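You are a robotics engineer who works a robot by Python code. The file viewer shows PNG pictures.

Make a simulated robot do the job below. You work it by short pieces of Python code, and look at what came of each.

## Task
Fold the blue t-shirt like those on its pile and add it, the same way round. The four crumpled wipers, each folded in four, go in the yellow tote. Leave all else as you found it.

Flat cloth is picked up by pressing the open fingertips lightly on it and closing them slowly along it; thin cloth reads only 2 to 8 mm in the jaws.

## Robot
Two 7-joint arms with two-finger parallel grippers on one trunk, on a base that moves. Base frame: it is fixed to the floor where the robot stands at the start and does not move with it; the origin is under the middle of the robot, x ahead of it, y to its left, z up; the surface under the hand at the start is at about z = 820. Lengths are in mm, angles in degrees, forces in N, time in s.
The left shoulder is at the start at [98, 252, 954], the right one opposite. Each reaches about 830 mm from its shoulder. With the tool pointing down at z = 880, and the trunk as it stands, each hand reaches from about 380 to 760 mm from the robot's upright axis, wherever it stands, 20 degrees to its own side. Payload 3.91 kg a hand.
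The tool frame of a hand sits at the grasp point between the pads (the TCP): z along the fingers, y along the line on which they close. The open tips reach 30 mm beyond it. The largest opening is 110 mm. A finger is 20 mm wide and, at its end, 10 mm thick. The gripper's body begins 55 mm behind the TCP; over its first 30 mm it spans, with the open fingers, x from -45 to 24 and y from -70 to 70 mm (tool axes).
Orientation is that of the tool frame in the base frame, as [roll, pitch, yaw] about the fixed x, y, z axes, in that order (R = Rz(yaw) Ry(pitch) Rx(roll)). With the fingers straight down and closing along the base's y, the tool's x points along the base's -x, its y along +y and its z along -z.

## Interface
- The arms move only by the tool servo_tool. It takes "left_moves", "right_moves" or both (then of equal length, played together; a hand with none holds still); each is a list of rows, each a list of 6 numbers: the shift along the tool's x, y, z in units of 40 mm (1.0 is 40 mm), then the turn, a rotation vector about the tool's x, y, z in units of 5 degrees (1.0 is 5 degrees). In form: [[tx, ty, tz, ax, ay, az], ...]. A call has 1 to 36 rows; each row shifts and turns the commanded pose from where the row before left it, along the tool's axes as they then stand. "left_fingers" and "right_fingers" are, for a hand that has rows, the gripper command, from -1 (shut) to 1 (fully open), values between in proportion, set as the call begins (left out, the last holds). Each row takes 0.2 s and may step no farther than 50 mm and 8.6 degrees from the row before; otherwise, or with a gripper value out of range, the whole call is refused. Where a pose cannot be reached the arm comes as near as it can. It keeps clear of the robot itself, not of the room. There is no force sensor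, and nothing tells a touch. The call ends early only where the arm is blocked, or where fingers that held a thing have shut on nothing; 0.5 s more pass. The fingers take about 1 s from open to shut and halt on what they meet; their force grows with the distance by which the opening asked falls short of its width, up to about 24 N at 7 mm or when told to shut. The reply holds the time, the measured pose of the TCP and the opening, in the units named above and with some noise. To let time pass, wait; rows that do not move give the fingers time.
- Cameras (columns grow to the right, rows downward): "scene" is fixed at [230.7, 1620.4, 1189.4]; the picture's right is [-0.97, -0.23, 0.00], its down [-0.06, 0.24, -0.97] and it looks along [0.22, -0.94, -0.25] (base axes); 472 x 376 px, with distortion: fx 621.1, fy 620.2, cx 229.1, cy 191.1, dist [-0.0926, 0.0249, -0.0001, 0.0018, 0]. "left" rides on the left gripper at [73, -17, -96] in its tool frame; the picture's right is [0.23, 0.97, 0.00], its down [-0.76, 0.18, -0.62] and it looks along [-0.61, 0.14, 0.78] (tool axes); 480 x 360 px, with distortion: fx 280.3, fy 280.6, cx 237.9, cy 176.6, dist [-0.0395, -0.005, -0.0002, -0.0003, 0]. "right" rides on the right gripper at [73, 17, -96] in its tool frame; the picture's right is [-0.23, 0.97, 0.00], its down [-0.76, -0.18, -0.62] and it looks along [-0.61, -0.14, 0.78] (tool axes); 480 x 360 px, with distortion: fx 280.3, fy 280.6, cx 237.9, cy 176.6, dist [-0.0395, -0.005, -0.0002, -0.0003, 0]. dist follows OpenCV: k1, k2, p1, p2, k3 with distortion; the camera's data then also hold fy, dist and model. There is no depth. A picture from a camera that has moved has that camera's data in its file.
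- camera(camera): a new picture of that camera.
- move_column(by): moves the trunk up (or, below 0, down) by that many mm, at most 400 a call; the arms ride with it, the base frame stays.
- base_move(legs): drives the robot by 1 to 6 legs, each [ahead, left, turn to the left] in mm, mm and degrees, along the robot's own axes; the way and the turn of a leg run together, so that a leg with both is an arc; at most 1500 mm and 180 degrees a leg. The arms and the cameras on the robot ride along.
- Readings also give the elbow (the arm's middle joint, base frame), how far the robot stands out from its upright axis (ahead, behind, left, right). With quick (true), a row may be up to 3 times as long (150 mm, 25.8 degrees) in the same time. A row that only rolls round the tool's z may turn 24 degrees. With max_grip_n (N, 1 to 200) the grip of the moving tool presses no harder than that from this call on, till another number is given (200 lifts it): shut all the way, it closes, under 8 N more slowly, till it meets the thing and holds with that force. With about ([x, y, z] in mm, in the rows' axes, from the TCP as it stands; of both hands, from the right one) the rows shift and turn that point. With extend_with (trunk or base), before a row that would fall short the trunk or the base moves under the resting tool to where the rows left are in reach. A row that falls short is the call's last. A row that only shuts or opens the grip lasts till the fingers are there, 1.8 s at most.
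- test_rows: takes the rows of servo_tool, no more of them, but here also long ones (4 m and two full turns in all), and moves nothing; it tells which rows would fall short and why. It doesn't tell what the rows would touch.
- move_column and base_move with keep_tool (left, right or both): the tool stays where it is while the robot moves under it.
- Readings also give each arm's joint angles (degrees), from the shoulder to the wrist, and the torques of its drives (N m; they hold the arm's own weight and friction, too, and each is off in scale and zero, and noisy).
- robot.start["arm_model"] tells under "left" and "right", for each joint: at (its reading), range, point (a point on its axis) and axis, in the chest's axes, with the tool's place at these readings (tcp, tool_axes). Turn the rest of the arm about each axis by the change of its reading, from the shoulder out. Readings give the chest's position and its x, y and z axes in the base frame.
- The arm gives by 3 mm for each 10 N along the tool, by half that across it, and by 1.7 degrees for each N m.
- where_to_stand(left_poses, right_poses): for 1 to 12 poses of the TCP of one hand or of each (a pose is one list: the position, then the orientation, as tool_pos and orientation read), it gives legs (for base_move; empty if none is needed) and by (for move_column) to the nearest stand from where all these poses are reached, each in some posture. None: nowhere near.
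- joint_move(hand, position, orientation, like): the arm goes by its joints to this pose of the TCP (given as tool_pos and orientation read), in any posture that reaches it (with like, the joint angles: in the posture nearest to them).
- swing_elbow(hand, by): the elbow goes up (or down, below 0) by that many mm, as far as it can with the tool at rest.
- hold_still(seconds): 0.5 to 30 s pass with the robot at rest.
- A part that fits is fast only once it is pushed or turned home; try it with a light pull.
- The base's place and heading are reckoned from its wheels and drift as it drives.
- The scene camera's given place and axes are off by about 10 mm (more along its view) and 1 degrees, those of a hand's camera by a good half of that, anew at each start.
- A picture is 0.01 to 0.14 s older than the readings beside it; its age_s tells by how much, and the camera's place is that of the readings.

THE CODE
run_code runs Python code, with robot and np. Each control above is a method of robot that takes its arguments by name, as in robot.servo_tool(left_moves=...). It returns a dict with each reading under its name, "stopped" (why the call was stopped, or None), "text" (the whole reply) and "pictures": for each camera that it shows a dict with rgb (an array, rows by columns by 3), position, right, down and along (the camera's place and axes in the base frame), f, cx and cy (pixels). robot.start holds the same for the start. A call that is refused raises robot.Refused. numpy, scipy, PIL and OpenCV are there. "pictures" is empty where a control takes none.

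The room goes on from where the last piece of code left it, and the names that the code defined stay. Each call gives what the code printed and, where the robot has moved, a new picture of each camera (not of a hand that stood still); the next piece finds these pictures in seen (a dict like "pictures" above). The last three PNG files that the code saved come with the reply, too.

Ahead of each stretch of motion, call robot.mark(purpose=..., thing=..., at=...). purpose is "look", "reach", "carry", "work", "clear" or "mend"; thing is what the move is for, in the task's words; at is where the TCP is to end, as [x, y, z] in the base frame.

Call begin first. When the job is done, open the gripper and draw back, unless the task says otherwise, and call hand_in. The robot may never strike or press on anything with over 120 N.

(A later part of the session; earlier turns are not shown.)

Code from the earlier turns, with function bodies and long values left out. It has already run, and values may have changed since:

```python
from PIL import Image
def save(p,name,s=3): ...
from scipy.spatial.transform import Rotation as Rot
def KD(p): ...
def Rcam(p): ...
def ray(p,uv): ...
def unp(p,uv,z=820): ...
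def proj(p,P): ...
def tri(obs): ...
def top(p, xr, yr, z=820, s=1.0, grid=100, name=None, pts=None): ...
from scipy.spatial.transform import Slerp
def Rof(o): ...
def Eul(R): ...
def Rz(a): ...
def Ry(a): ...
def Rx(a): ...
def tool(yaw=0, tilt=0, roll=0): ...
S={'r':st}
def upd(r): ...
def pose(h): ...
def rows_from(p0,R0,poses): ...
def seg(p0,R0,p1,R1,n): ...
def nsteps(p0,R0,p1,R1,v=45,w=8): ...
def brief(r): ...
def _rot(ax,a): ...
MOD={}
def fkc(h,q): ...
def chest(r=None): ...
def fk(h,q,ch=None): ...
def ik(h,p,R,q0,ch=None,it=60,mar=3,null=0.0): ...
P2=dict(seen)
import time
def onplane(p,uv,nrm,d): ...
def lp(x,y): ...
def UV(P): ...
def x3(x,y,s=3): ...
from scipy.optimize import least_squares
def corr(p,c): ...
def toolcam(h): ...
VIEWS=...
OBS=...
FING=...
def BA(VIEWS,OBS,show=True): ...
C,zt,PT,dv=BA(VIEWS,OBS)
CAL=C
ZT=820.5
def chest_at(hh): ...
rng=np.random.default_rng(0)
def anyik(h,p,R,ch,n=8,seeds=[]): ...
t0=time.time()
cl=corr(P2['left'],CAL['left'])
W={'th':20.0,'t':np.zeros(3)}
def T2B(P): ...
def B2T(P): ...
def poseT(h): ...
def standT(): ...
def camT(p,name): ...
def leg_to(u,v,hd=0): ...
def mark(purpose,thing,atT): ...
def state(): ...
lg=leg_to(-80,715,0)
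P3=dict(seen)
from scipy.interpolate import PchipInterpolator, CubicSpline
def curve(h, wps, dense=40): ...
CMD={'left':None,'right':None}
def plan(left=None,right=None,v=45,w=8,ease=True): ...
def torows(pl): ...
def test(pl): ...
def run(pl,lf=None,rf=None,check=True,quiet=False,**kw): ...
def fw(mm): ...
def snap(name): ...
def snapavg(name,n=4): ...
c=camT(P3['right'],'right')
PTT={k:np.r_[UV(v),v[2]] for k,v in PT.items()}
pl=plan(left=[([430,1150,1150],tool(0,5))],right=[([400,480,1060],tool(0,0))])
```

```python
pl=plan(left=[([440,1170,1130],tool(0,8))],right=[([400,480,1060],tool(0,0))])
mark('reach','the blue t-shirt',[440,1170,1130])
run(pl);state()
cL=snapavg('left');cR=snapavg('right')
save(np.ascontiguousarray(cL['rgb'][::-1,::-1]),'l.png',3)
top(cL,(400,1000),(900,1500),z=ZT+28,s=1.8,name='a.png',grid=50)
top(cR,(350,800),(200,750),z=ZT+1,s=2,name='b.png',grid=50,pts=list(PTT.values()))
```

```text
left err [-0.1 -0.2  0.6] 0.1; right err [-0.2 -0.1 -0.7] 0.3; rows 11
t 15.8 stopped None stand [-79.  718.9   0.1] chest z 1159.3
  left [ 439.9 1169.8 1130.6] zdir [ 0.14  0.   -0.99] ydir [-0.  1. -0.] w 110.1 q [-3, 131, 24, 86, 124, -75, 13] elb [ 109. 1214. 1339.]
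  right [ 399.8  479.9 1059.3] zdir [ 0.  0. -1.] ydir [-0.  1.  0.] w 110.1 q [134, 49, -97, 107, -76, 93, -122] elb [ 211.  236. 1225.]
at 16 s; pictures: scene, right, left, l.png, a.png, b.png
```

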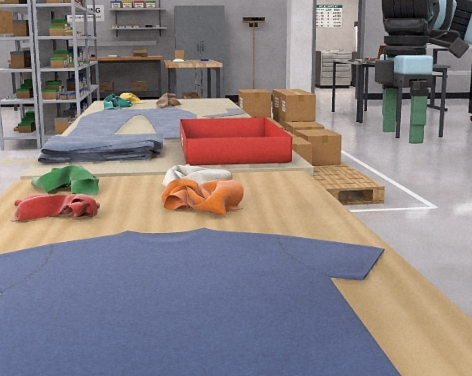

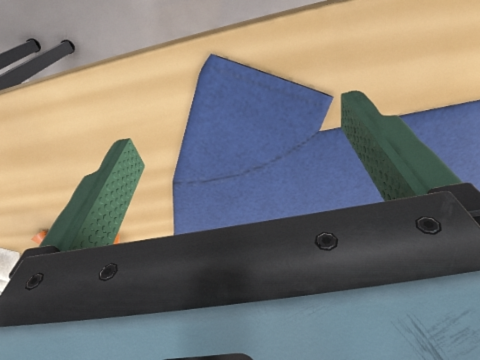

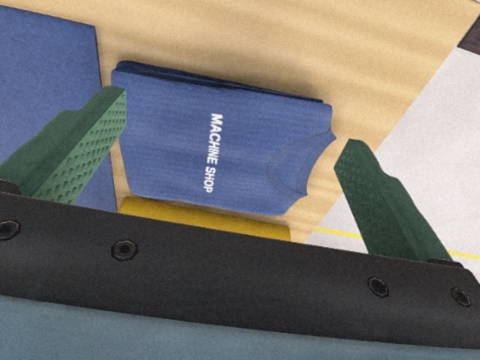

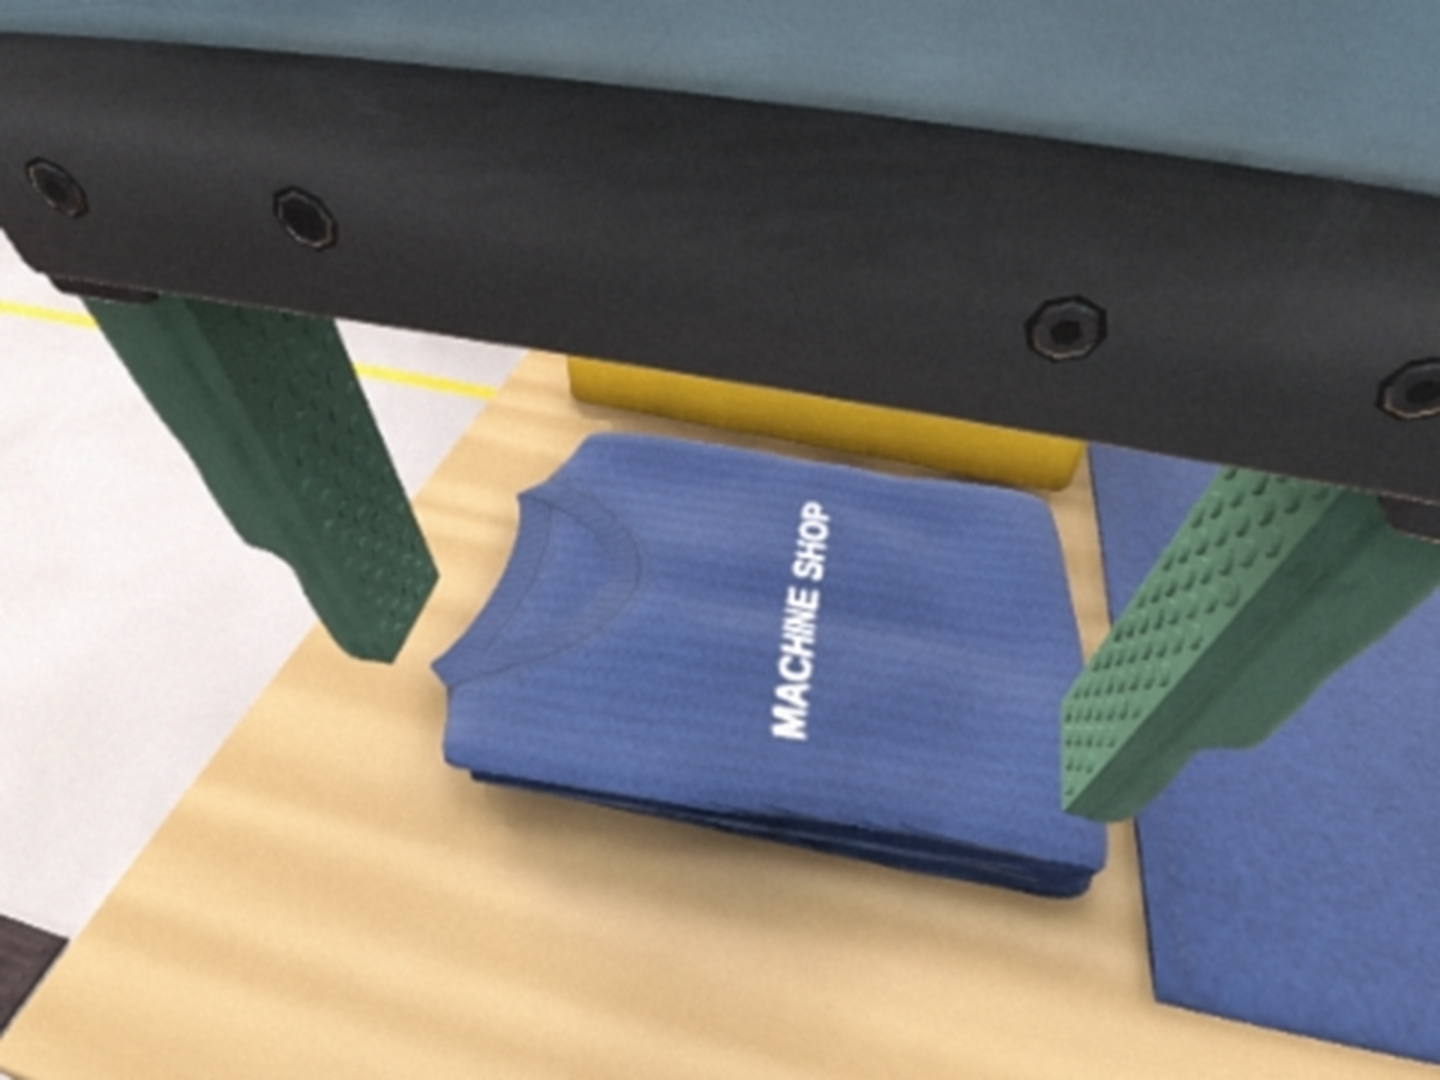

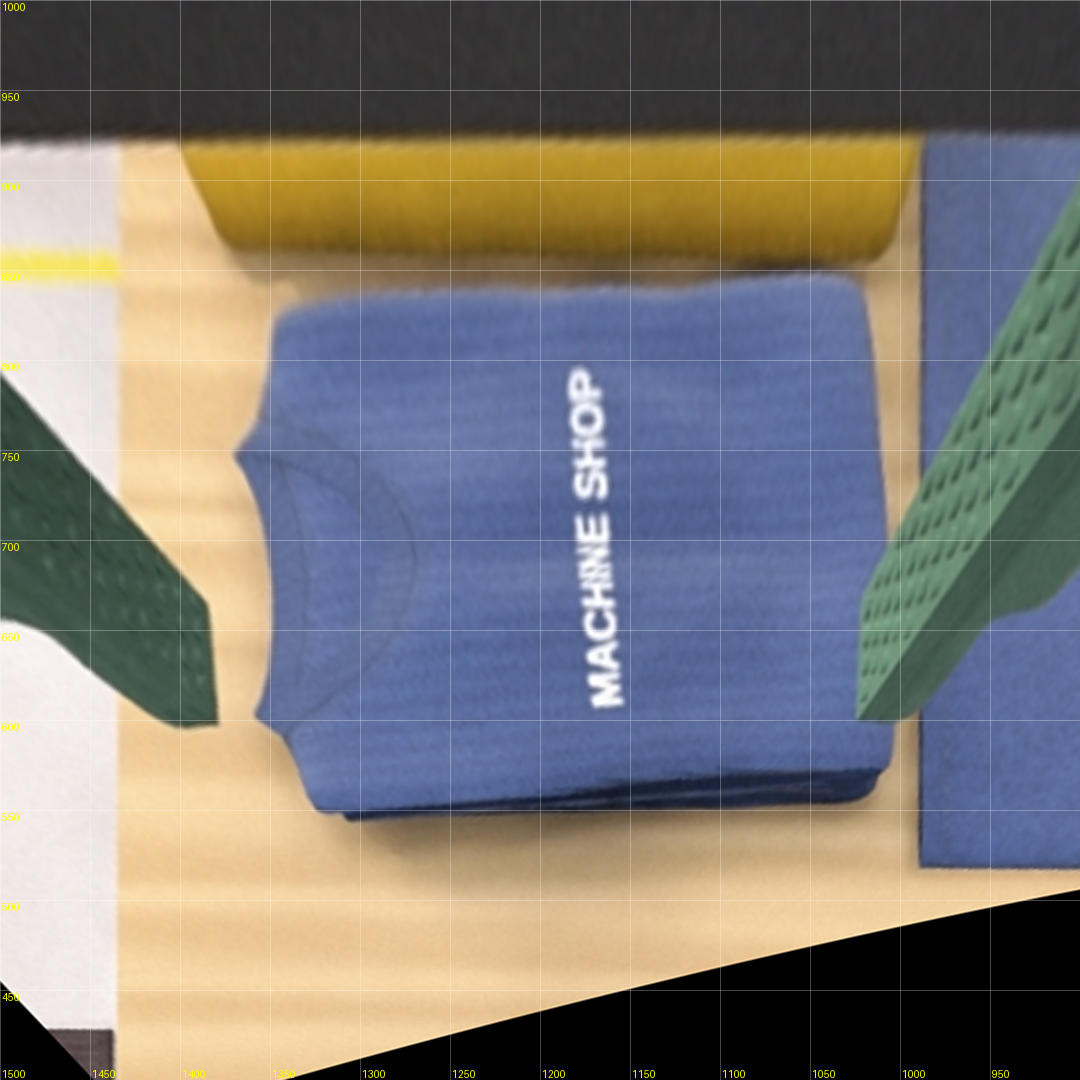

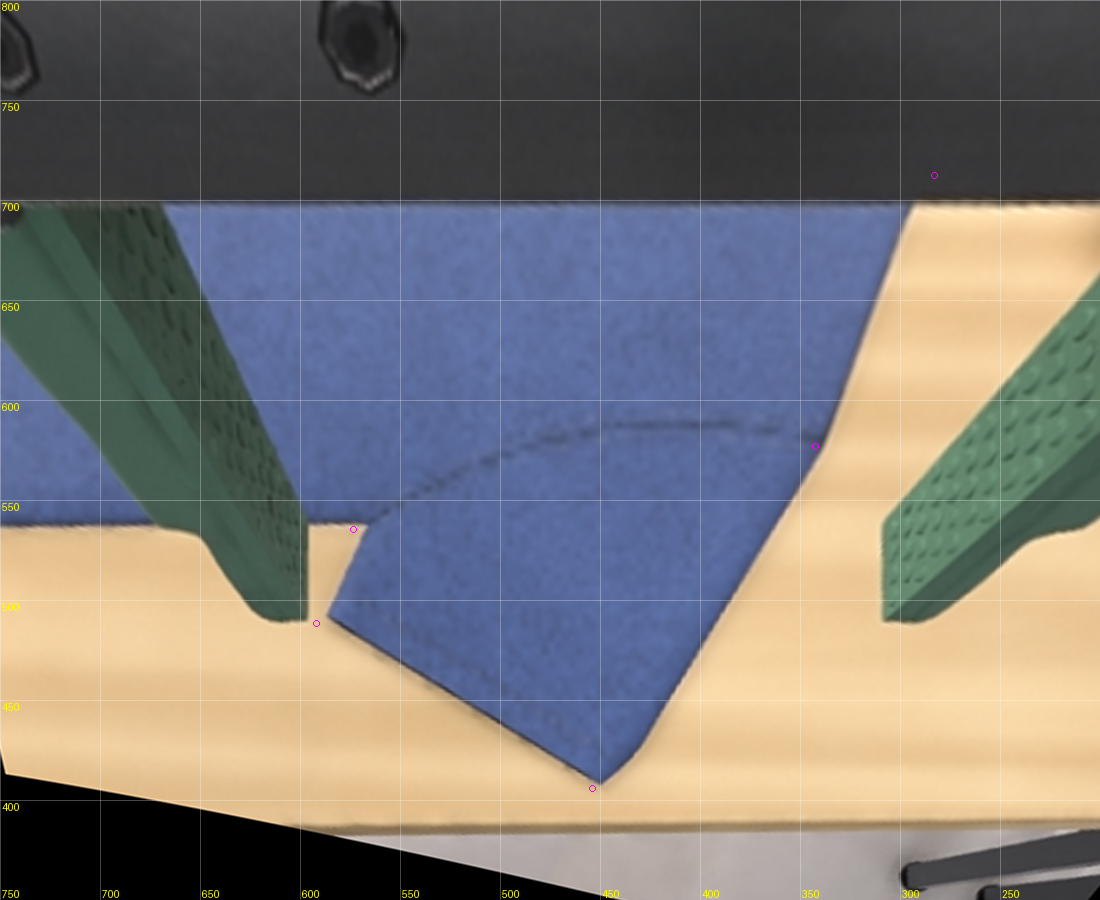

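```python
def u3(c,u,v,z=ZT+1): return tuple((proj(c,[u,v,z])[0]+0.5)*3-0.5)
def fl(x,y): return (1439-x,1079-y)
c3=camT(P3['right'],'right')
P4=dict(seen)
VIEWS.update({'r3':('right',P3['right']),'r4':('right',P4['right']),'l4':('left',P4['left'])})
STAND={'r3':1,'r4':1,'l4':1}
OBS['slN_tip'].update(r4=u3(cR,408,450),r3=u3(c3,404.5,450));OBS['slN_low'].update(r4=u3(cR,492,586.5),r3=u3(c3,488,585.5));OBS['pitN'].update(r4=u3(cR,538,566),r3=u3(c3,535.5,565.5))
OBS['shN'].update(r4=u3(cR,579,337));OBS['colN'].update(r3=u3(c3,712,278));OBS['hemN'].update(r3=u3(c3,531.8,983.6),l4=fl(1156,1001))
OBS['*pc1']={'l2':(885,517),'l4':fl(430,665)};OBS['*pc2']={'l2':(780,536),'l4':fl(517,494)}
def shiftcam(p,d):
    q=dict(p);R=Rz(d[2]);c=np.array([-320,645,0.]);q['position']=R@(np.array(p['position'])-c)+c+np.array([d[0],d[1],0])
    for k in('right','down','along'):q[k]=R@np.array(p[k])
    return q
def BA2(VIEWS,OBS):
    vn=list(VIEWS);pn=list(OBS)
    x0=[np.zeros(18),[820,10,55,30],np.zeros(3),np.zeros(6*len(vn))]
    for k in pn:
        v,uv=next(iter(OBS[k].items()));x0.append(unp(VIEWS[v][1],x3(*uv),820))
    x0=np.concatenate(x0)
    def un(x): return {'left':x[:6],'right':x[6:12],'scene':x[12:18]},x[18],x[19:22],x[22:25],x[25:25+6*len(vn)].reshape(-1,6),x[25+6*len(vn):].reshape(-1,3)
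    def f(x):
        C,z,fg,dr,dv,P=un(x);res=[]
        res+=list(C['left']/[3,3,3,.6,.6,.6])+list(C['right']/[3,3,3,.6,.6,.6])+list(C['scene']/[10,10,20,1,1,1])+[(z-820)/4]+list((fg-[10,55,30])/0.6)+list(dr/[10,10,1])
        res+=list((dv/[1.5,1.5,1.5,.25,.25,.25]).ravel()[6:])+list(dv[0]*100)
        cams={v:corr(VIEWS[v][1],C[VIEWS[v][0]]+dv[i]) for i,v in enumerate(vn)}
        for v in STAND: cams[v]=shiftcam(cams[v],dr)
        for k,Pk in zip(pn,P):
            if k[0]!='*':res.append((Pk[2]-z-1)/0.7)
            for v,uv in OBS[k].items():
                res+=list((proj(cams[v],Pk)[0]-x3(*uv))/(0.6 if k[:2]!='sh' else 1.5))
        for h in FING:
            c=corr(toolcam(h),C[h])
            for s,uv in FING[h]: res+=list((proj(c,[s[0]*fg[0],s[1]*fg[1],fg[2]])[0]-x3(*uv))/0.8)
        return np.array(res)
    s=least_squares(f,x0,loss='soft_l1',f_scale=2);C,z,fg,dr,dv,P=un(s.x)
    print('rms',np.sqrt(np.mean(s.fun**2)),'max',np.abs(s.fun).max(),'z',z,fg.round(1),'drift',dr.round(2),{k:v.round(2) for k,v in C.items()});print(dv.round(1))
    return C,z,dict(zip(pn,P)),dr
C,zt,PT,dr=BA2(VIEWS,OBS)
for k,v in PT.items():print(k,(v@Rz(20.5)).round(1))
```

```text
rms 0.5496780171359537 max 1.9038448497199882 z 822.8070452266013 [ 9.5 55.4 30. ] drift [-1.27  0.96  0.27] {'left': array([ 0.81,  2.53,  5.71, -0.09,  0.53,  0.75]), 'right': array([ 1.32,  3.55, -1.88, -0.22, -0.41,  0.2 ]), 'scene': array([-8.69, 12.4 , -7.45, -0.66,  1.15, -0.04])}
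[[-0.   0.  -0.  -0.   0.  -0. ]
 [ 0.5  0.1  0.1  0.1  0.1  0.1]
 [-0.1  0.4  0.9 -0.1  0.   0.2]
 [ 0.2 -0.5 -0.8 -0.3  0.1  0. ]
 [-0.3 -0.  -1.1 -0.1 -0.   0.1]
 [ 0.1 -0.1  0.4  0.  -0.  -0.2]
 [ 0.3 -0.1 -0.2 -0.  -0.1 -0. ]
 [-0.2  0.3  0.3  0.   0.1 -0.1]
 [-0.8 -0.6 -0.9 -0.1  0.   0.1]
 [ 0.5  0.4  0.8  0.2 -0.2  0.2]]
colN [713.3 276.3 823.5]
colF [865.  278.2 824.1]
slN_tip [409.5 449.1 823.8]
slN_low [492.7 584.5 824.3]
pitN [539.  564.9 823.6]
shN [578.6 336.7 823.7]
shF [1000.3  343.2  823.8]
pitF [1038.9  566.3  823.8]
slF_low [1089.1  586.9  823.8]
tabRF [ 391.7 -238.4  823.6]
hemN [538.6 979.8 824. ]
hemF [1039.   983.8  823.8]
*or1 [619.6 138.8 822. ]
*or2 [648.   17.9 821.3]
*nb [ 352.1 -292.6  824.7]
*pc1 [ 608.1 1358.5  851.7]
*pc2 [ 760.7 1375.   845.3]
at 16 s; pictures: none, as the robot has not moved
```

```python
CAL=C;ZT=822.
c0=np.array([-320,645,0.]);W['th']=20.5-dr[2];W['t']=c0-Rz(-dr[2])@(c0+np.array([dr[0],dr[1],0]))
def camT(p,name):
    q=corr(p,CAL[name]);th_,t_=(20.5,np.zeros(3)) if name=='scene' else (W['th'],W['t']);Rw=Rz(th_)
    q['position']=(q['position']-t_)@Rw
    for k in('right','down','along'):q[k]=np.array(q[k])@Rw
    return q
PTT={k:v@Rz(20.5) for k,v in PT.items()}
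gR=np.array([441,455.]);gL=np.array([564,955.])
pl=plan(left=[([*gL,930],tool(-45)),([*gL,862],None)],right=[([*gR,930],tool(0)),([*gR,862],None)],v=[45,30])
mark('reach','the blue t-shirt',[*gL,851])
run(pl,lf=fw(38),rf=fw(38));state()
print(S['r']['left_joint torques'],S['r']['right_joint torques'])
```

```text
NOT RUN: left hand would fall short: row 8, 9, 11 (row 8: joint 1, 2 at its end (1 is at the shoulder); short by 22.0 mm and 5.0 degrees; another posture of the arm reaches the last pose; with extend_with the robot looks for a place from which the rows are in reach)
t 15.8 stopped None stand [-73.6 720.9  -0.1] chest z 1159.3
  left [ 447.1 1169.7 1130.6] zdir [ 0.14 -0.   -0.99] ydir [ 0.  1. -0.] w 110.1 q [-3, 131, 24, 86, 124, -75, 13] elb [ 116. 1215. 1339.]
  right [ 404.2  480.  1059.3] zdir [ 0.  0. -1.] ydir [0. 1. 0.] w 110.1 q [134, 49, -97, 107, -76, 93, -122] elb [ 214.  237. 1225.]
[15.32, 9.87, 5.85, -4.02, 0.25, -0.06, 0.2] [15.33, -1.97, 9.56, -2.34, -0.01, 0.01, 0.2]
at 16 s; pictures: scene
```

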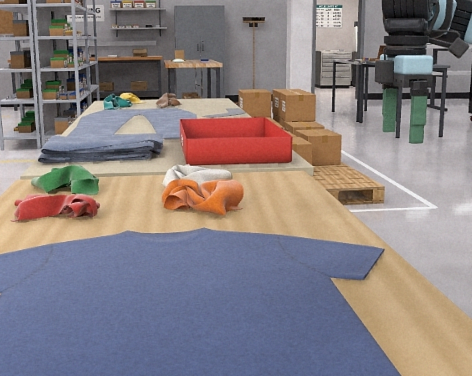

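```python
def ikT(h,p,R,q0,**k): return ik(h,T2B(p),Rz(W['th'])@R,q0,**k)
def margin(h,q): m=MOD[h]['rng'];return np.minimum(np.array(q)-m[:,0],m[:,1]-np.array(q))
def sols(h,p,R,n=40):
    out=anyik(h,T2B(p),Rz(W['th'])@R,chest(),n=n)
    out.sort(key=lambda x:-margin(h,x[0]).min());return out
for q,el in sols('left',[540,970,960],tool(-45),60)[:25]: print(q.round(0),B2T(el).round(0),margin('left',q).min().round(0))
print()
for q,el in sols('right',[441,455,930],tool(0),60)[:14]: print(q.round(0),B2T(el).round(0),margin('right',q).min().round(0))
```

```text
[105.  33. -72.  71.  78. -99.  -9.] [ 277. 1127. 1108.] 16.0
[105.  33. -72.  71.  78. -99.  -9.] [ 277. 1127. 1108.] 16.0
[ 105.   32.  -71.   71.   77. -100.   -9.] [ 277. 1126. 1105.] 15.0
[  97.   29.  -56.   71.   66. -107.  -11.] [ 277. 1112. 1071.] 8.0
[  94.   27.  -50.   71.   61. -110.  -13.] [ 277. 1103. 1058.] 5.0
[  94.   27.  -49.   71.   60. -110.  -13.] [ 277. 1103. 1056.] 5.0
[  94.   27.  -49.   71.   60. -111.  -13.] [ 277. 1102. 1056.] 4.0
[  95.   28.  -52.   71. -118.  109.  168.] [ 277. 1106. 1062.] 4.0
[  93.   27.  -48.   71.   59. -111.  -13.] [ 277. 1101. 1054.] 4.0
[  93.   27.  -48.   71.   59. -111.  -14.] [ 277. 1100. 1054.] 4.0
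[  93.   26.  -48.   71.   59. -111.  -14.] [ 277. 1100. 1053.] 4.0
[  93.   26.  -47.   71. -122.  112.  166.] [ 277. 1099. 1051.] 3.0
[  93.   26.  -47.   71.   58. -112.  -14.] [ 277. 1098. 1051.] 3.0
[  93.   26.  -47.   71.   58. -112.  -14.] [ 277. 1098. 1051.] 3.0
[  93.   26.  -47.   71.   58. -112.  -14.] [ 277. 1098. 1051.] 3.0
[  93.   26.  -47.   71.   58. -112.  -14.] [ 277. 1098. 1050.] 3.0
[  98.   29.  -57.   71. -113.  107.  169.] [ 277. 1113. 1074.] 3.0

[116.  49. -96. 100.  89. -84.  51.] [ 225.  236. 1150.] 31.0
[ 115.   49.  -95.  100.  -91.   85. -129.] [ 225.  236. 1147.] 30.0
[ 138.   43. -127.  100.  103.  -67.   49.] [ 231.  259. 1233.] 20.0
[102.  48. -76. 100.  81. -95.  50.] [ 222.  239. 1099.] 20.0
[  93.   46.  -64.  100. -104.  101. -131.] [ 220.  247. 1066.] 14.0
[-58. 132.  75. 100.  93. -80.  51.] [ 227.  239. 1172.] 8.0
[-37. 141.  44. 100. 109. -61.  47.] [ 234.  274. 1259.] 6.0
[  83.   41.  -49.  100.   68. -110.   46.] [ 217.  265. 1025.] 5.0
[ 147.   36. -142.  100.  114.  -57.   45.] [ 235.  289. 1279.] 5.0
[ 147.   36. -142.  100.  114.  -56.   45.] [ 235.  289. 1279.] 5.0
[ 148.   35. -143.  100.  -66.   56. -135.] [ 235.  290. 1280.] 4.0
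[  82.   41.  -48.  100.   67. -111.   45.] [ 217.  267. 1021.] 4.0
[  82.   41.  -47.  100.   67. -111.   45.] [ 217.  268. 1019.] 4.0
[  82.   40.  -47.  100.   67. -111.   45.] [ 217.  268. 1019.] 4.0
at 16 s; pictures: none, as the robot has not moved
```

```python
def jmove(h,p,R,like=None):
    kw=dict(hand=h,position=[float(x) for x in T2B(p)],orientation=[float(x) for x in Eul(Rz(W['th'])@R)])
    if like is not None: kw['like']=[float(x) for x in like]
    return upd(robot.joint_move(**kw))
mark('reach','the blue t-shirt',[*gL,851])
jmove('left',[555,962,970],tool(-45),[115,36,-90,71,88,-88,-9]);state()
pl=plan(left=[([*gL,900],tool(-45)),([*gL,862],None)],right=[([*gR,900],tool(0)),([*gR,862],None)],v=[45,30])
run(pl,lf=fw(38),rf=fw(38));state()
print(S['r']['left_joint torques'],S['r']['right_joint torques'])
```

```text
t 21.5 stopped None stand [-73.6 720.9  -0.1] chest z 1158.0
  left [554.6 962.1 969.6] zdir [-0. -0. -1.] ydir [ 0.71  0.71 -0.  ] w 110.1 q [115, 31, -87, 66, 89, -92, -10] elb [ 286. 1115. 1149.]
  right [ 404.2  480.  1059.4] zdir [ 0.  0. -1.] ydir [0. 1. 0.] w 110.1 q [136, 49, -99, 107, -76, 92, -122] elb [ 213.  238. 1228.]
left err [0.4 0.1 0.7] 0.4; right err [-1.  -0.7  0.4] 0.2; rows 7
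t 23.4 stopped None stand [-73.6 720.9  -0.1] chest z 1159.2
  left [564.4 955.1 862.7] zdir [ 0.  0. -1.] ydir [0.71 0.7  0.  ] w 38.4 q [105, 26, -88, 58, 83, -83, -13] elb [ 291. 1092. 1095.]
  right [440.  454.3 862.4] zdir [-0.  0. -1.] ydir [ 0.  1. -0.] w 37.8 q [115, 47, -106, 98, -92, 74, -129] elb [ 233.  244. 1140.]
[23.68, 1.01, 5.89, 0.89, 0.17, 0.0, 0.17] [17.98, 0.7, 9.66, -0.26, 0.03, -0.04, 0.2]
at 23 s; pictures: scene, right, left
```

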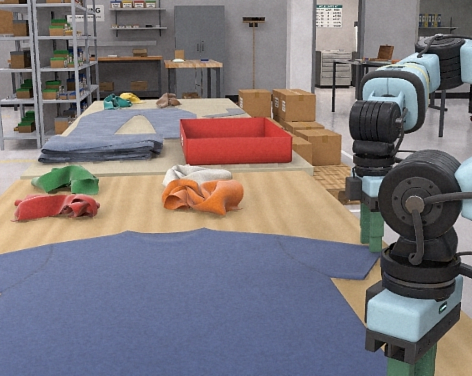

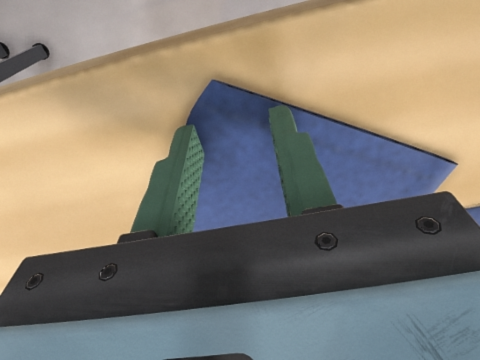

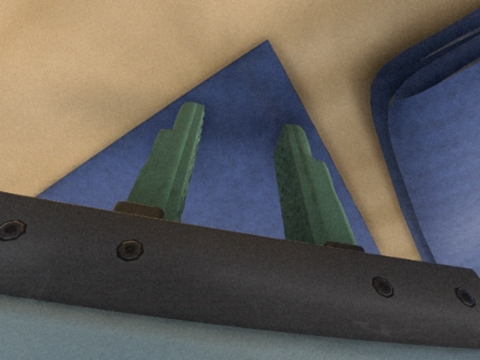

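```python
def feet(h,p=None,R=None,w=None):
    p_,R_=poseT(h);p=p_ if p is None else np.array(p);R=R_ if R is None else R;w=w or S['r'][h+'_grip_width']
    return [p+R@np.array([a,s*(w/2+b),30]) for s in(-1,1) for a in(-10,10) for b in(0,10)]
def near(h,z=None,rad=90,s=4,c=None,ctr=None,pts=None):
    c=c or snapavg(h,2);p=poseT(h)[0] if ctr is None else ctr
    return top(c,(int(p[0]-rad),int(p[0]-rad)+2*rad),(int(p[1]-rad),int(p[1]-rad)+2*rad),z=z or ZT+2,s=s,grid=20 if rad<130 else 50,pts=feet(h) if pts is None else pts)
def both(name='a.png',**k): Image.fromarray(np.hstack([near('left',**k),near('right',**k)])).save(name)
both(rad=70)
def force(h,tq0,r=None):
    r=r or S['r'];q=r[h+'_joint angles'];pp,RR,pts,axs=fkc(h,q);J=np.cross(axs,pp-pts)/1000
    d=np.array(r[h+'_joint torques'])-tq0
    F=np.linalg.lstsq(J,d,rcond=None)[0];return -(chest(r)[1]@F)@Rz(W['th'])
r=robot.camera(camera='scene');print(r.keys())
```

```text
dict_keys(['stopped', 'text', 'taken', 'pictures'])
at 23 s; pictures: a.png
```

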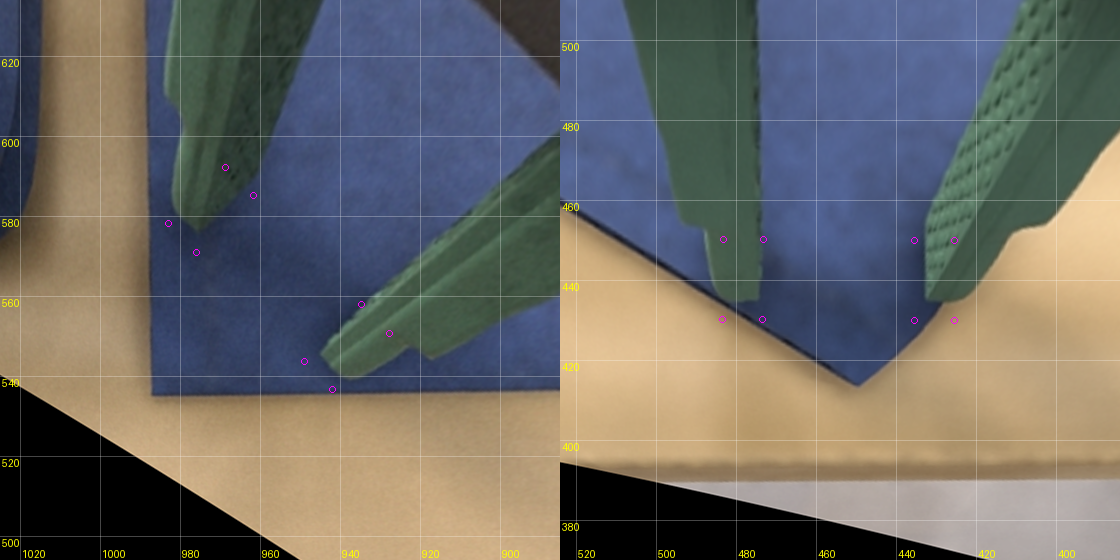

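```python
gL=np.array([561,961.]);gR=np.array([444,453.])
tq={h:np.array(S['r'][h+'_joint torques']) for h in('left','right')}
for z in (855,852):
    run(plan(left=[([*gL,z],tool(-45))],right=[([*gR,z],tool(0))]),check=False)
    for h in tq: print(z,h,poseT(h)[0].round(1),(np.array(S['r'][h+'_joint torques'])-tq[h]).round(2),force(h,tq[h]).round(1))
```

```text
left err [-0.6  0.4 -0.7] 0.1; right err [0.3 0.2 0.6] 0.3; rows 1
855 left [560.4 961.4 854.3] [-0.42 -0.44 -0.43 -0.1  -0.08 -0.12  0.01] [-0.3  0.4  1.1]
855 right [444.3 453.2 855.6] [-2.3  -0.27 -1.03 -0.19 -0.03  0.   -0.05] [-0.9 -0.6  5.1]
left err [ 0.1 -0.4  1. ] 0.0; right err [0.2 0.1 3.3] 0.2; rows 1
852 left [561.1 960.6 853. ] [-1.65 -0.31 -0.32 -0.73 -0.05 -0.03  0.01] [-1.9  0.3  3.6]
852 right [444.2 453.1 855.3] [-4.69  0.19 -2.78 -0.77 -0.06  0.14 -0.04] [-1.5  0.4 10.6]
at 25 s; pictures: scene, right, left
```

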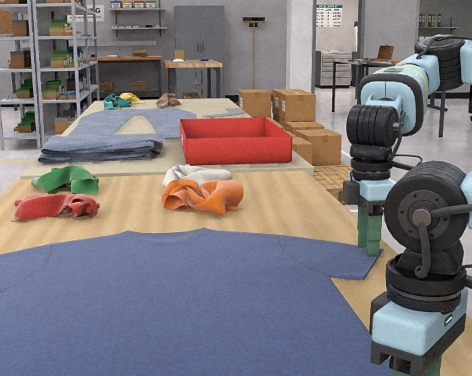

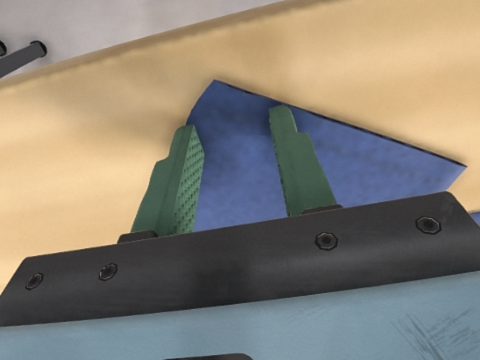

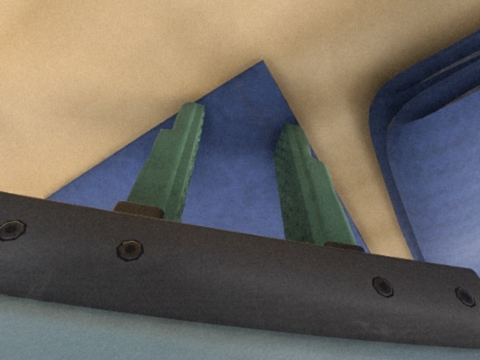

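```python
Z6=[[0.]*6]
mark('work','the blue t-shirt',[*gL,853])
r=upd(robot.servo_tool(left_moves=Z6,right_moves=Z6,left_fingers=-1,right_fingers=-1,max_grip_n=7));state()
for h in tq: print(h,force(h,tq[h]).round(1))
print(r['text'][:300])
```

```text
t 28.1 stopped None stand [-73.5 720.8  -0.1] chest z 1159.3
  left [561.3 960.6 853. ] zdir [ 0.  0. -1.] ydir [0.71 0.71 0.  ] w 3.9 q [105, 27, -90, 59, 84, -81, -13] elb [ 289. 1096. 1094.]
  right [444.4 454.1 855.3] zdir [ 0.01  0.   -1.  ] ydir [0. 1. 0.] w 3.9 q [115, 46, -107, 96, -93, 72, -129] elb [ 235.  246. 1139.]
left [ 0.9 -0.3  2.3]
right [-2.  -0.4 11.6]
t: 28.1
left_tool_pos: [192.7, 1093.0, 853.0]
left_orientation: [179.9, -0.1, 155.2]
left_grip_width: 3.9
left_joint angles: [105.1, 27.1, -90.4, 58.8, 84.5, -81.0, -12.8]
left_joint torques: [22.21, 1.03, 4.84, 0.74, 0.2, -0.3, 0.27]
left_elbow: [-109.2, 1126.1, 1094.1]
right_tool_pos: [258.2, 577.
at 28 s; pictures: scene, right, left
```

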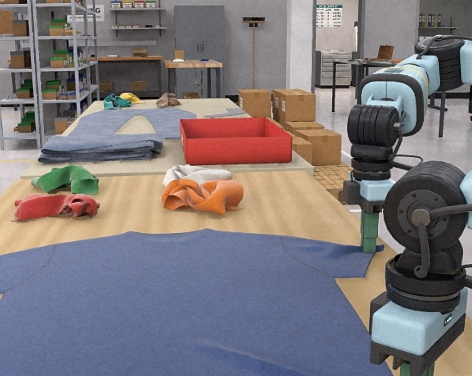

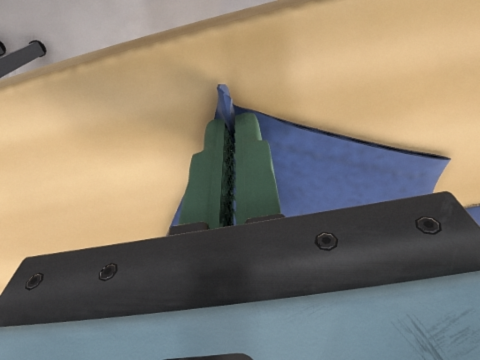

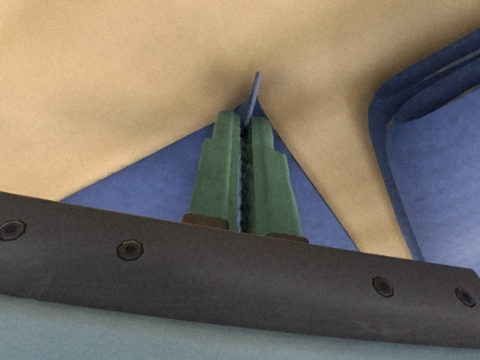

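```python
D=140
pl=plan(left=[([gL[0]-15,gL[1],868],None),([gL[0]-D,gL[1],872],tool(-45))],right=[([gR[0]-15,gR[1],870],None),([gR[0]-D,gR[1],874],tool(0))],v=20)
mark('work','the blue t-shirt',[gL[0]-D,gL[1],872])
run(pl,lf=-1,rf=-1,max_grip_n=200);state()
cS=snapavg('scene',3)
top(cS,(250,1200),(150,1100),z=ZT+2,s=1.1,name='a.png',grid=50)
```

```text
left err [ 0.1  0.4 -1.1] 0.2; right err [-0.  -1.4 -3.6] 0.6; rows 9
t 30.4 stopped None stand [-73.6 720.9  -0.1] chest z 1159.5
  left [421.1 961.4 870.9] zdir [ 0. -0. -1.] ydir [0.71 0.71 0.  ] w 3.3 q [104, 48, -91, 103, 81, -83, 11] elb [ 226. 1198. 1103.]
  right [304.  451.6 870.4] zdir [-0.01 -0.   -1.  ] ydir [-0.  1. -0.] w 3.3 q [117, 61, -110, 128, -101, 76, -112] elb [ 168.  189. 1145.]
at 31 s; pictures: scene, right, left, a.png
```

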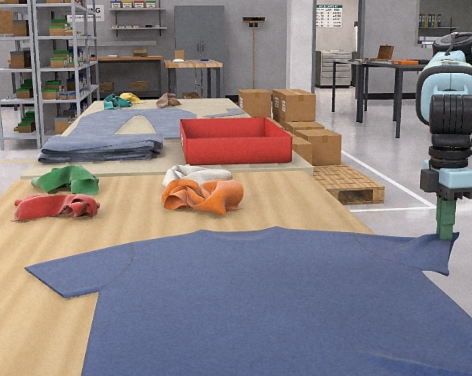

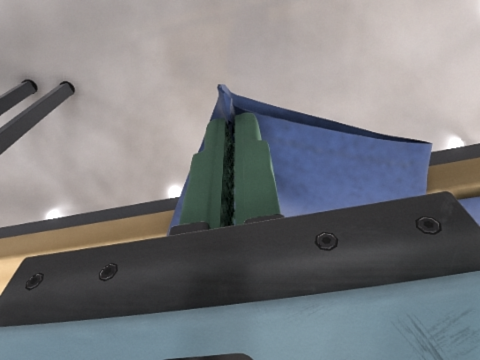

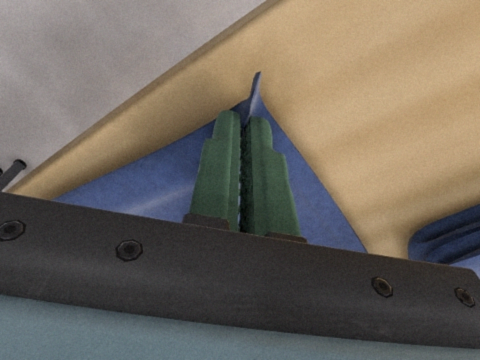

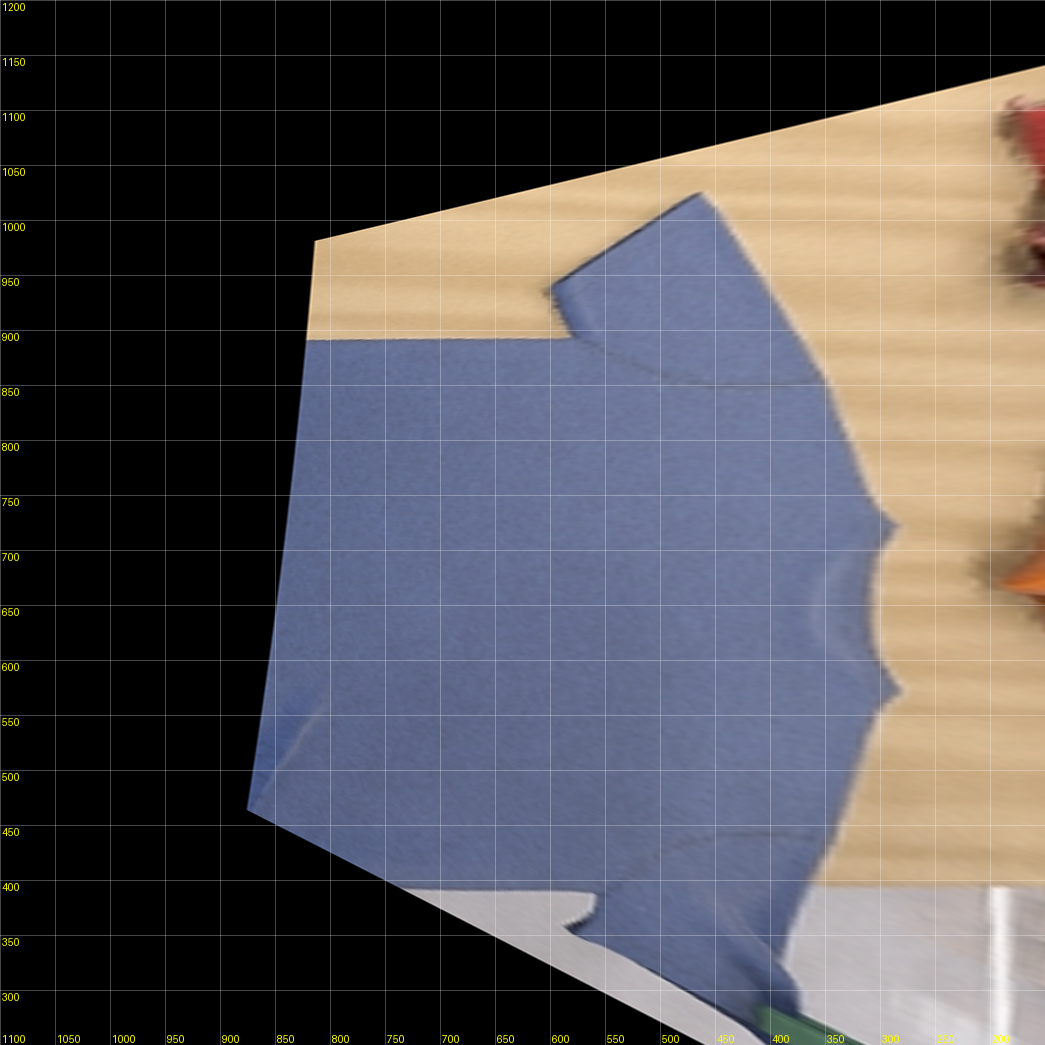

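```python
def tipw(tip,R): return (np.array(tip,float)-30*R[:,2],R)
def tipT(h): p,R=poseT(h);return p+30*R[:,2]
def arch(x,d): # height over the table at x from the fold line
    return 0.46*(np.sqrt(max(d*d-x*x,0))+d-abs(x))
uf=505;dL,dR=84,201
RL0,RR0=tool(-45),tool(0)
Lw=[];Rw=[]
for f,tl_ in((-0.7,-2),(-0.35,-6),(0,-10)):
    Lw.append(tipw([uf+f*dL,963,ZT+8+max(arch(f*dL,dL)*0.9,20)],Ry(-tl_)@RL0));Rw.append(tipw([uf+f*dR,458,ZT+4+arch(f*dR,dR)],Ry(-tl_)@RR0))
mark('work','the blue t-shirt',Rw[-1][0])
run(plan(left=Lw,right=Rw,v=28));state()
```

```text
left err [-0.  -0.7  0.4] 0.3; right err [-0.6 -1.   1. ] 0.5; rows 11
t 33.8 stopped None stand [-73.6 720.8  -0.1] chest z 1160.5
  left [510.2 962.3 929.5] zdir [-0.17  0.   -0.99] ydir [ 0.69  0.71 -0.12] w 3.3 q [111, 32, -88, 70, 93, -96, -7] elb [ 281. 1125. 1129.]
  right [ 509.6  457.  1041.5] zdir [-0.17  0.01 -0.99] ydir [0.   1.   0.01] w 3.3 q [128, 34, -100, 68, -73, 100, -145] elb [ 271.  309. 1214.]
at 34 s; pictures: scene, right, left
```

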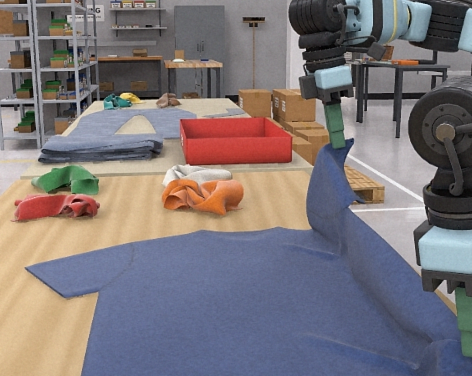

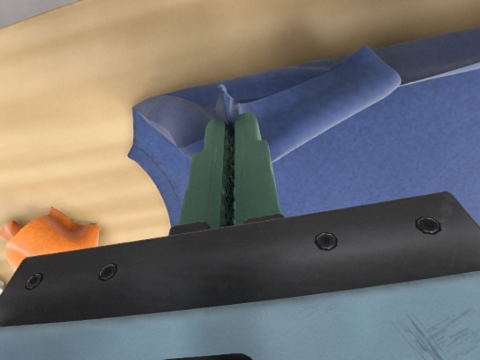

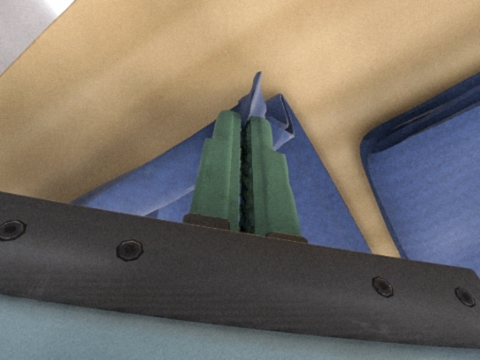

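```python
mark('work','the blue t-shirt',poseT('right')[0])
upd(robot.base_move(legs=[[260,0,0]],keep_tool='both'));state()
Lw=[];Rw=[]
for f,tl_ in((0.4,-22),(0.72,-34)):
    Lw.append(tipw([uf+f*dL,965,ZT+12+arch(f*dL,dL)],Ry(-tl_*0.9)@RL0));Rw.append(tipw([uf+f*dR,458,ZT+8+arch(f*dR,dR)],Ry(-tl_)@RR0))
Lw.append(tipw([uf+dL-10,965,ZT+28],Ry(40)@RL0));Rw.append(tipw([uf+dR-12,458,ZT+30],Ry(48)@RR0))
mark('work','the blue t-shirt',Rw[-1][0])
if not S['r']['stopped']: run(plan(left=Lw,right=Rw,v=25));state()
```

```text
t 40.4 stopped None stand [187.5 722.1  -0.3] chest z 1159.0
  left [516.9 959.4 928.5] zdir [-0.17  0.   -0.98] ydir [ 0.7   0.7  -0.12] w 3.3 q [108, 61, -89, 135, 93, -92, 29] elb [ 438. 1246. 1126.]
  right [ 513.   454.1 1041.4] zdir [-0.18  0.   -0.98] ydir [ 0.01  1.   -0.  ] w 3.3 q [138, 64, -99, 133, -66, 95, -110] elb [ 407.  179. 1212.]
left err [-0.4  0.5  0.8] 0.2; right err [-0.7 -0.   0.4] 0.3; rows 12
t 43.6 stopped None stand [187.4 722.   -0.3] chest z 1159.2
  left [597.9 965.5 873.8] zdir [-0.64 -0.   -0.77] ydir [ 0.54  0.71 -0.45] w 3.3 q [101, 44, -92, 92, 110, -105, 6] elb [ 505. 1177. 1085.]
  right [715.6 458.  872.5] zdir [-0.74 -0.   -0.67] ydir [-0.  1. -0.] w 3.3 q [109, 16, -116, 35, -57, 115, -162] elb [ 571.  401. 1100.]
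at 44 s; pictures: scene, right, left
```

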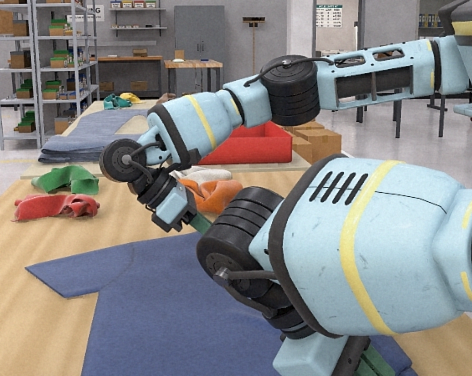

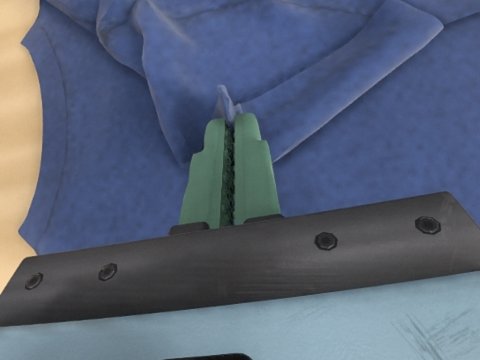

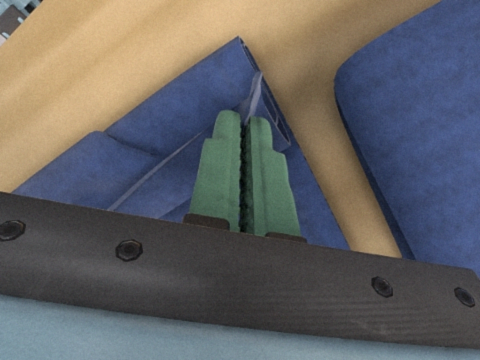

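```python
cL=snapavg('left',3);cR=snapavg('right',3)
def gam(im,g=0.7): return (255*(im/255.)**g).astype('u1')
save(gam(cL['rgb'][:250]),'l.png',3);save(gam(cR['rgb'][:250]),'r.png',3)
Image.fromarray(gam(np.hstack([top(cL,(420,720),(760,1060),z=ZT+5,s=2.2,grid=50),top(cR,(450,750),(270,620),z=ZT+5,s=2.2,grid=50)]))).save('a.png')
```

```text
at 44 s; pictures: l.png, r.png, a.png
```

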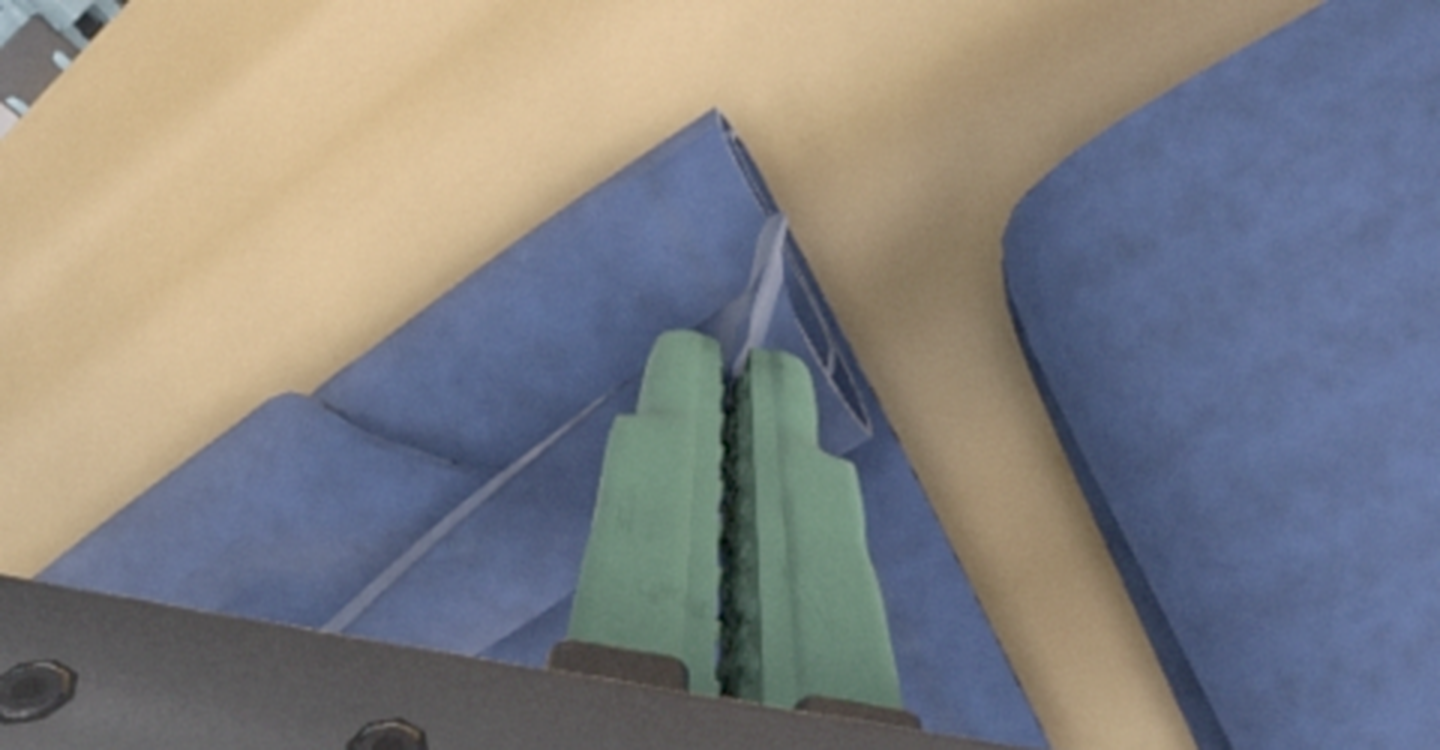

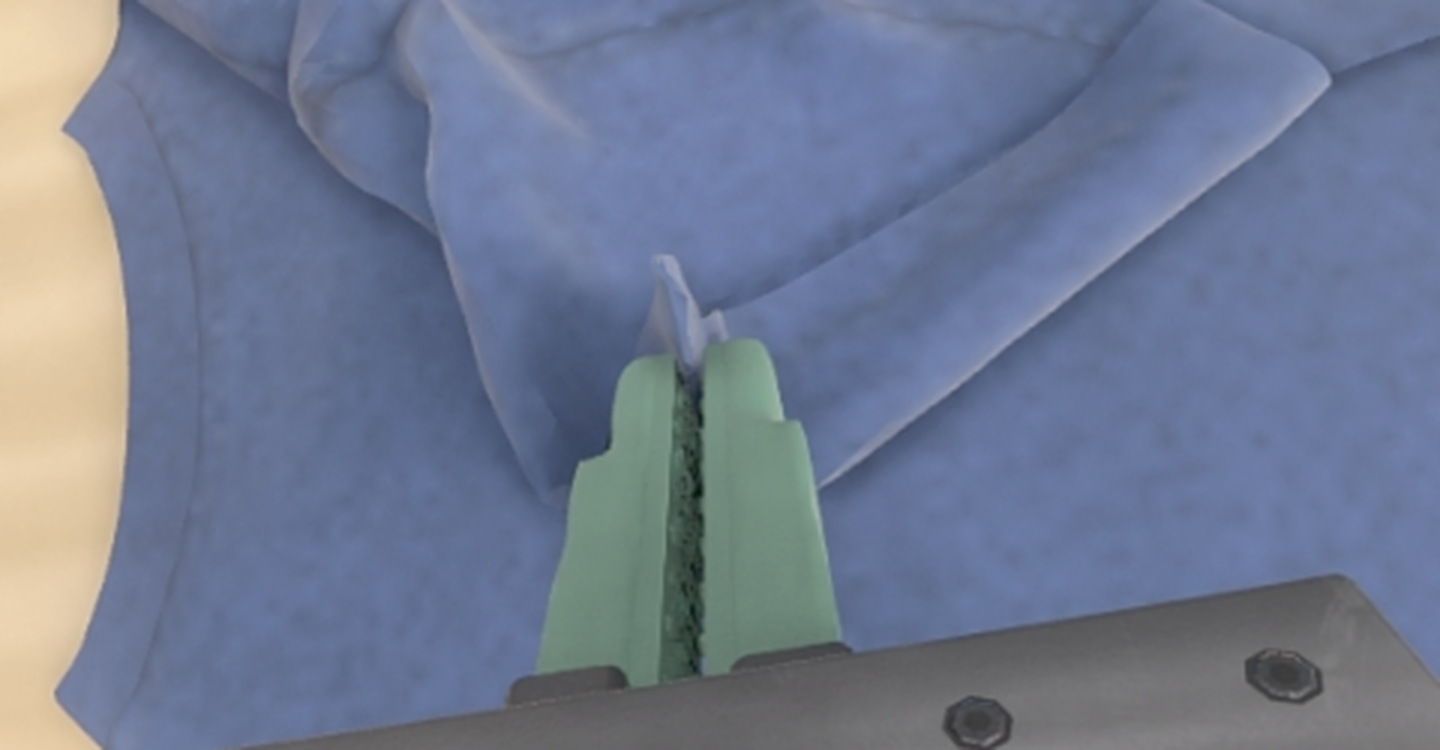

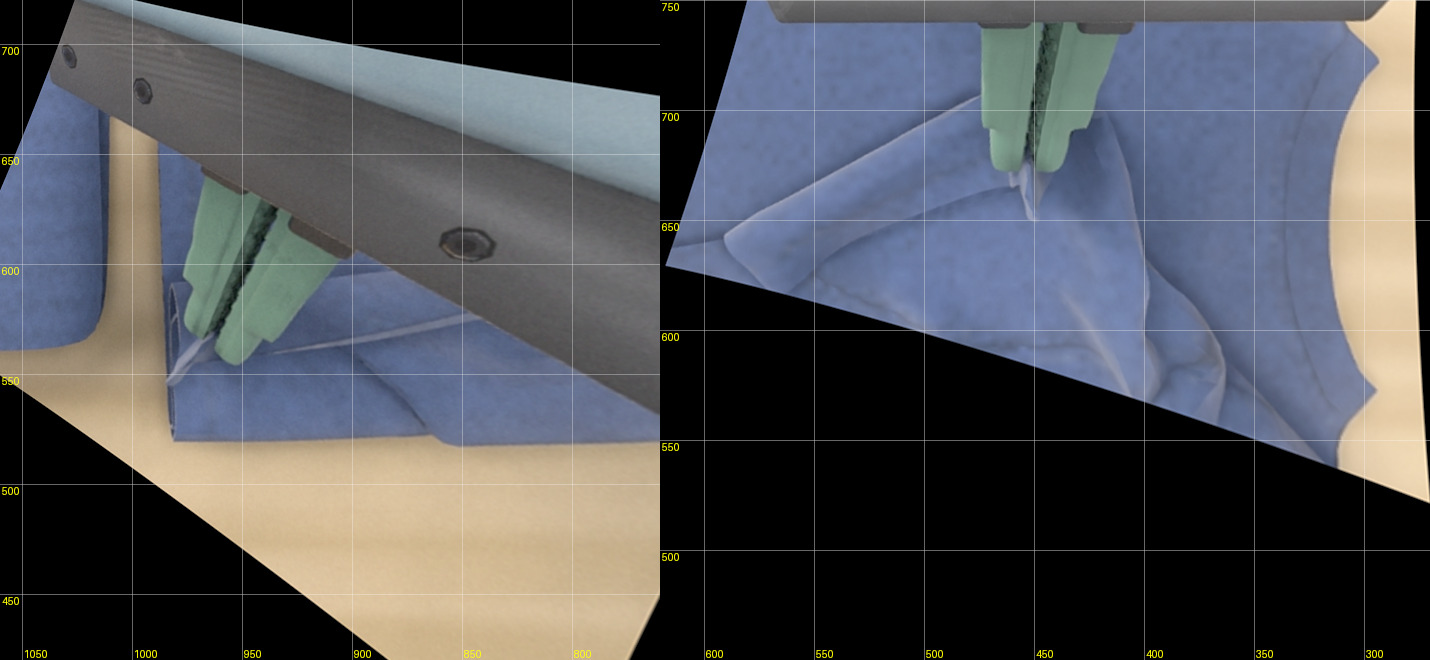

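```python
mark('clear','the blue t-shirt',[620,440,1100])
upd(robot.servo_tool(left_moves=Z6,right_moves=Z6,left_fingers=fw(30),right_fingers=fw(30)))
pL,RL=poseT('left');pR,RR=poseT('right')
pl=plan(left=[(pL+[25,0,35],None),([630,930,1080],tool(-20,0))],right=[(pR+[25,0,35],None),([640,470,1080],tool(0,0))],v=[30,45])
run(pl,lf=1,rf=1);state()
cL=snapavg('left',2);cR=snapavg('right',2);cS=snapavg('scene',2)
Image.fromarray(gam(np.hstack([top(cL,(450,1050),(650,1100),z=ZT+4,s=1.5,grid=50),top(cR,(450,1050),(230,750),z=ZT+4,s=1.5,grid=50)]))).save('a.png')
save(gam(cS['rgb'][180:]),'s.png',3)
```

```text
NOT RUN: right hand would fall short: row 2 (row 2: joint 6, 7 at its end (1 is at the shoulder); short by 27.0 mm and 0.0 degrees; another posture of the arm reaches the last pose; with extend_with the robot looks for a place from which the rows are in reach)
t 44.2 stopped None stand [187.4 722.   -0.3] chest z 1159.1
  left [597.9 965.6 873.9] zdir [-0.64 -0.   -0.77] ydir [ 0.54  0.71 -0.45] w 30.3 q [101, 44, -92, 92, 110, -105, 6] elb [ 505. 1177. 1085.]
  right [716.5 457.4 872.8] zdir [-0.74 -0.   -0.67] ydir [-0.  1. -0.] w 30.3 q [109, 15, -116, 34, -57, 115, -163] elb [ 571.  402. 1099.]
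at 45 s; pictures: scene, right, left, a.png, s.png
```

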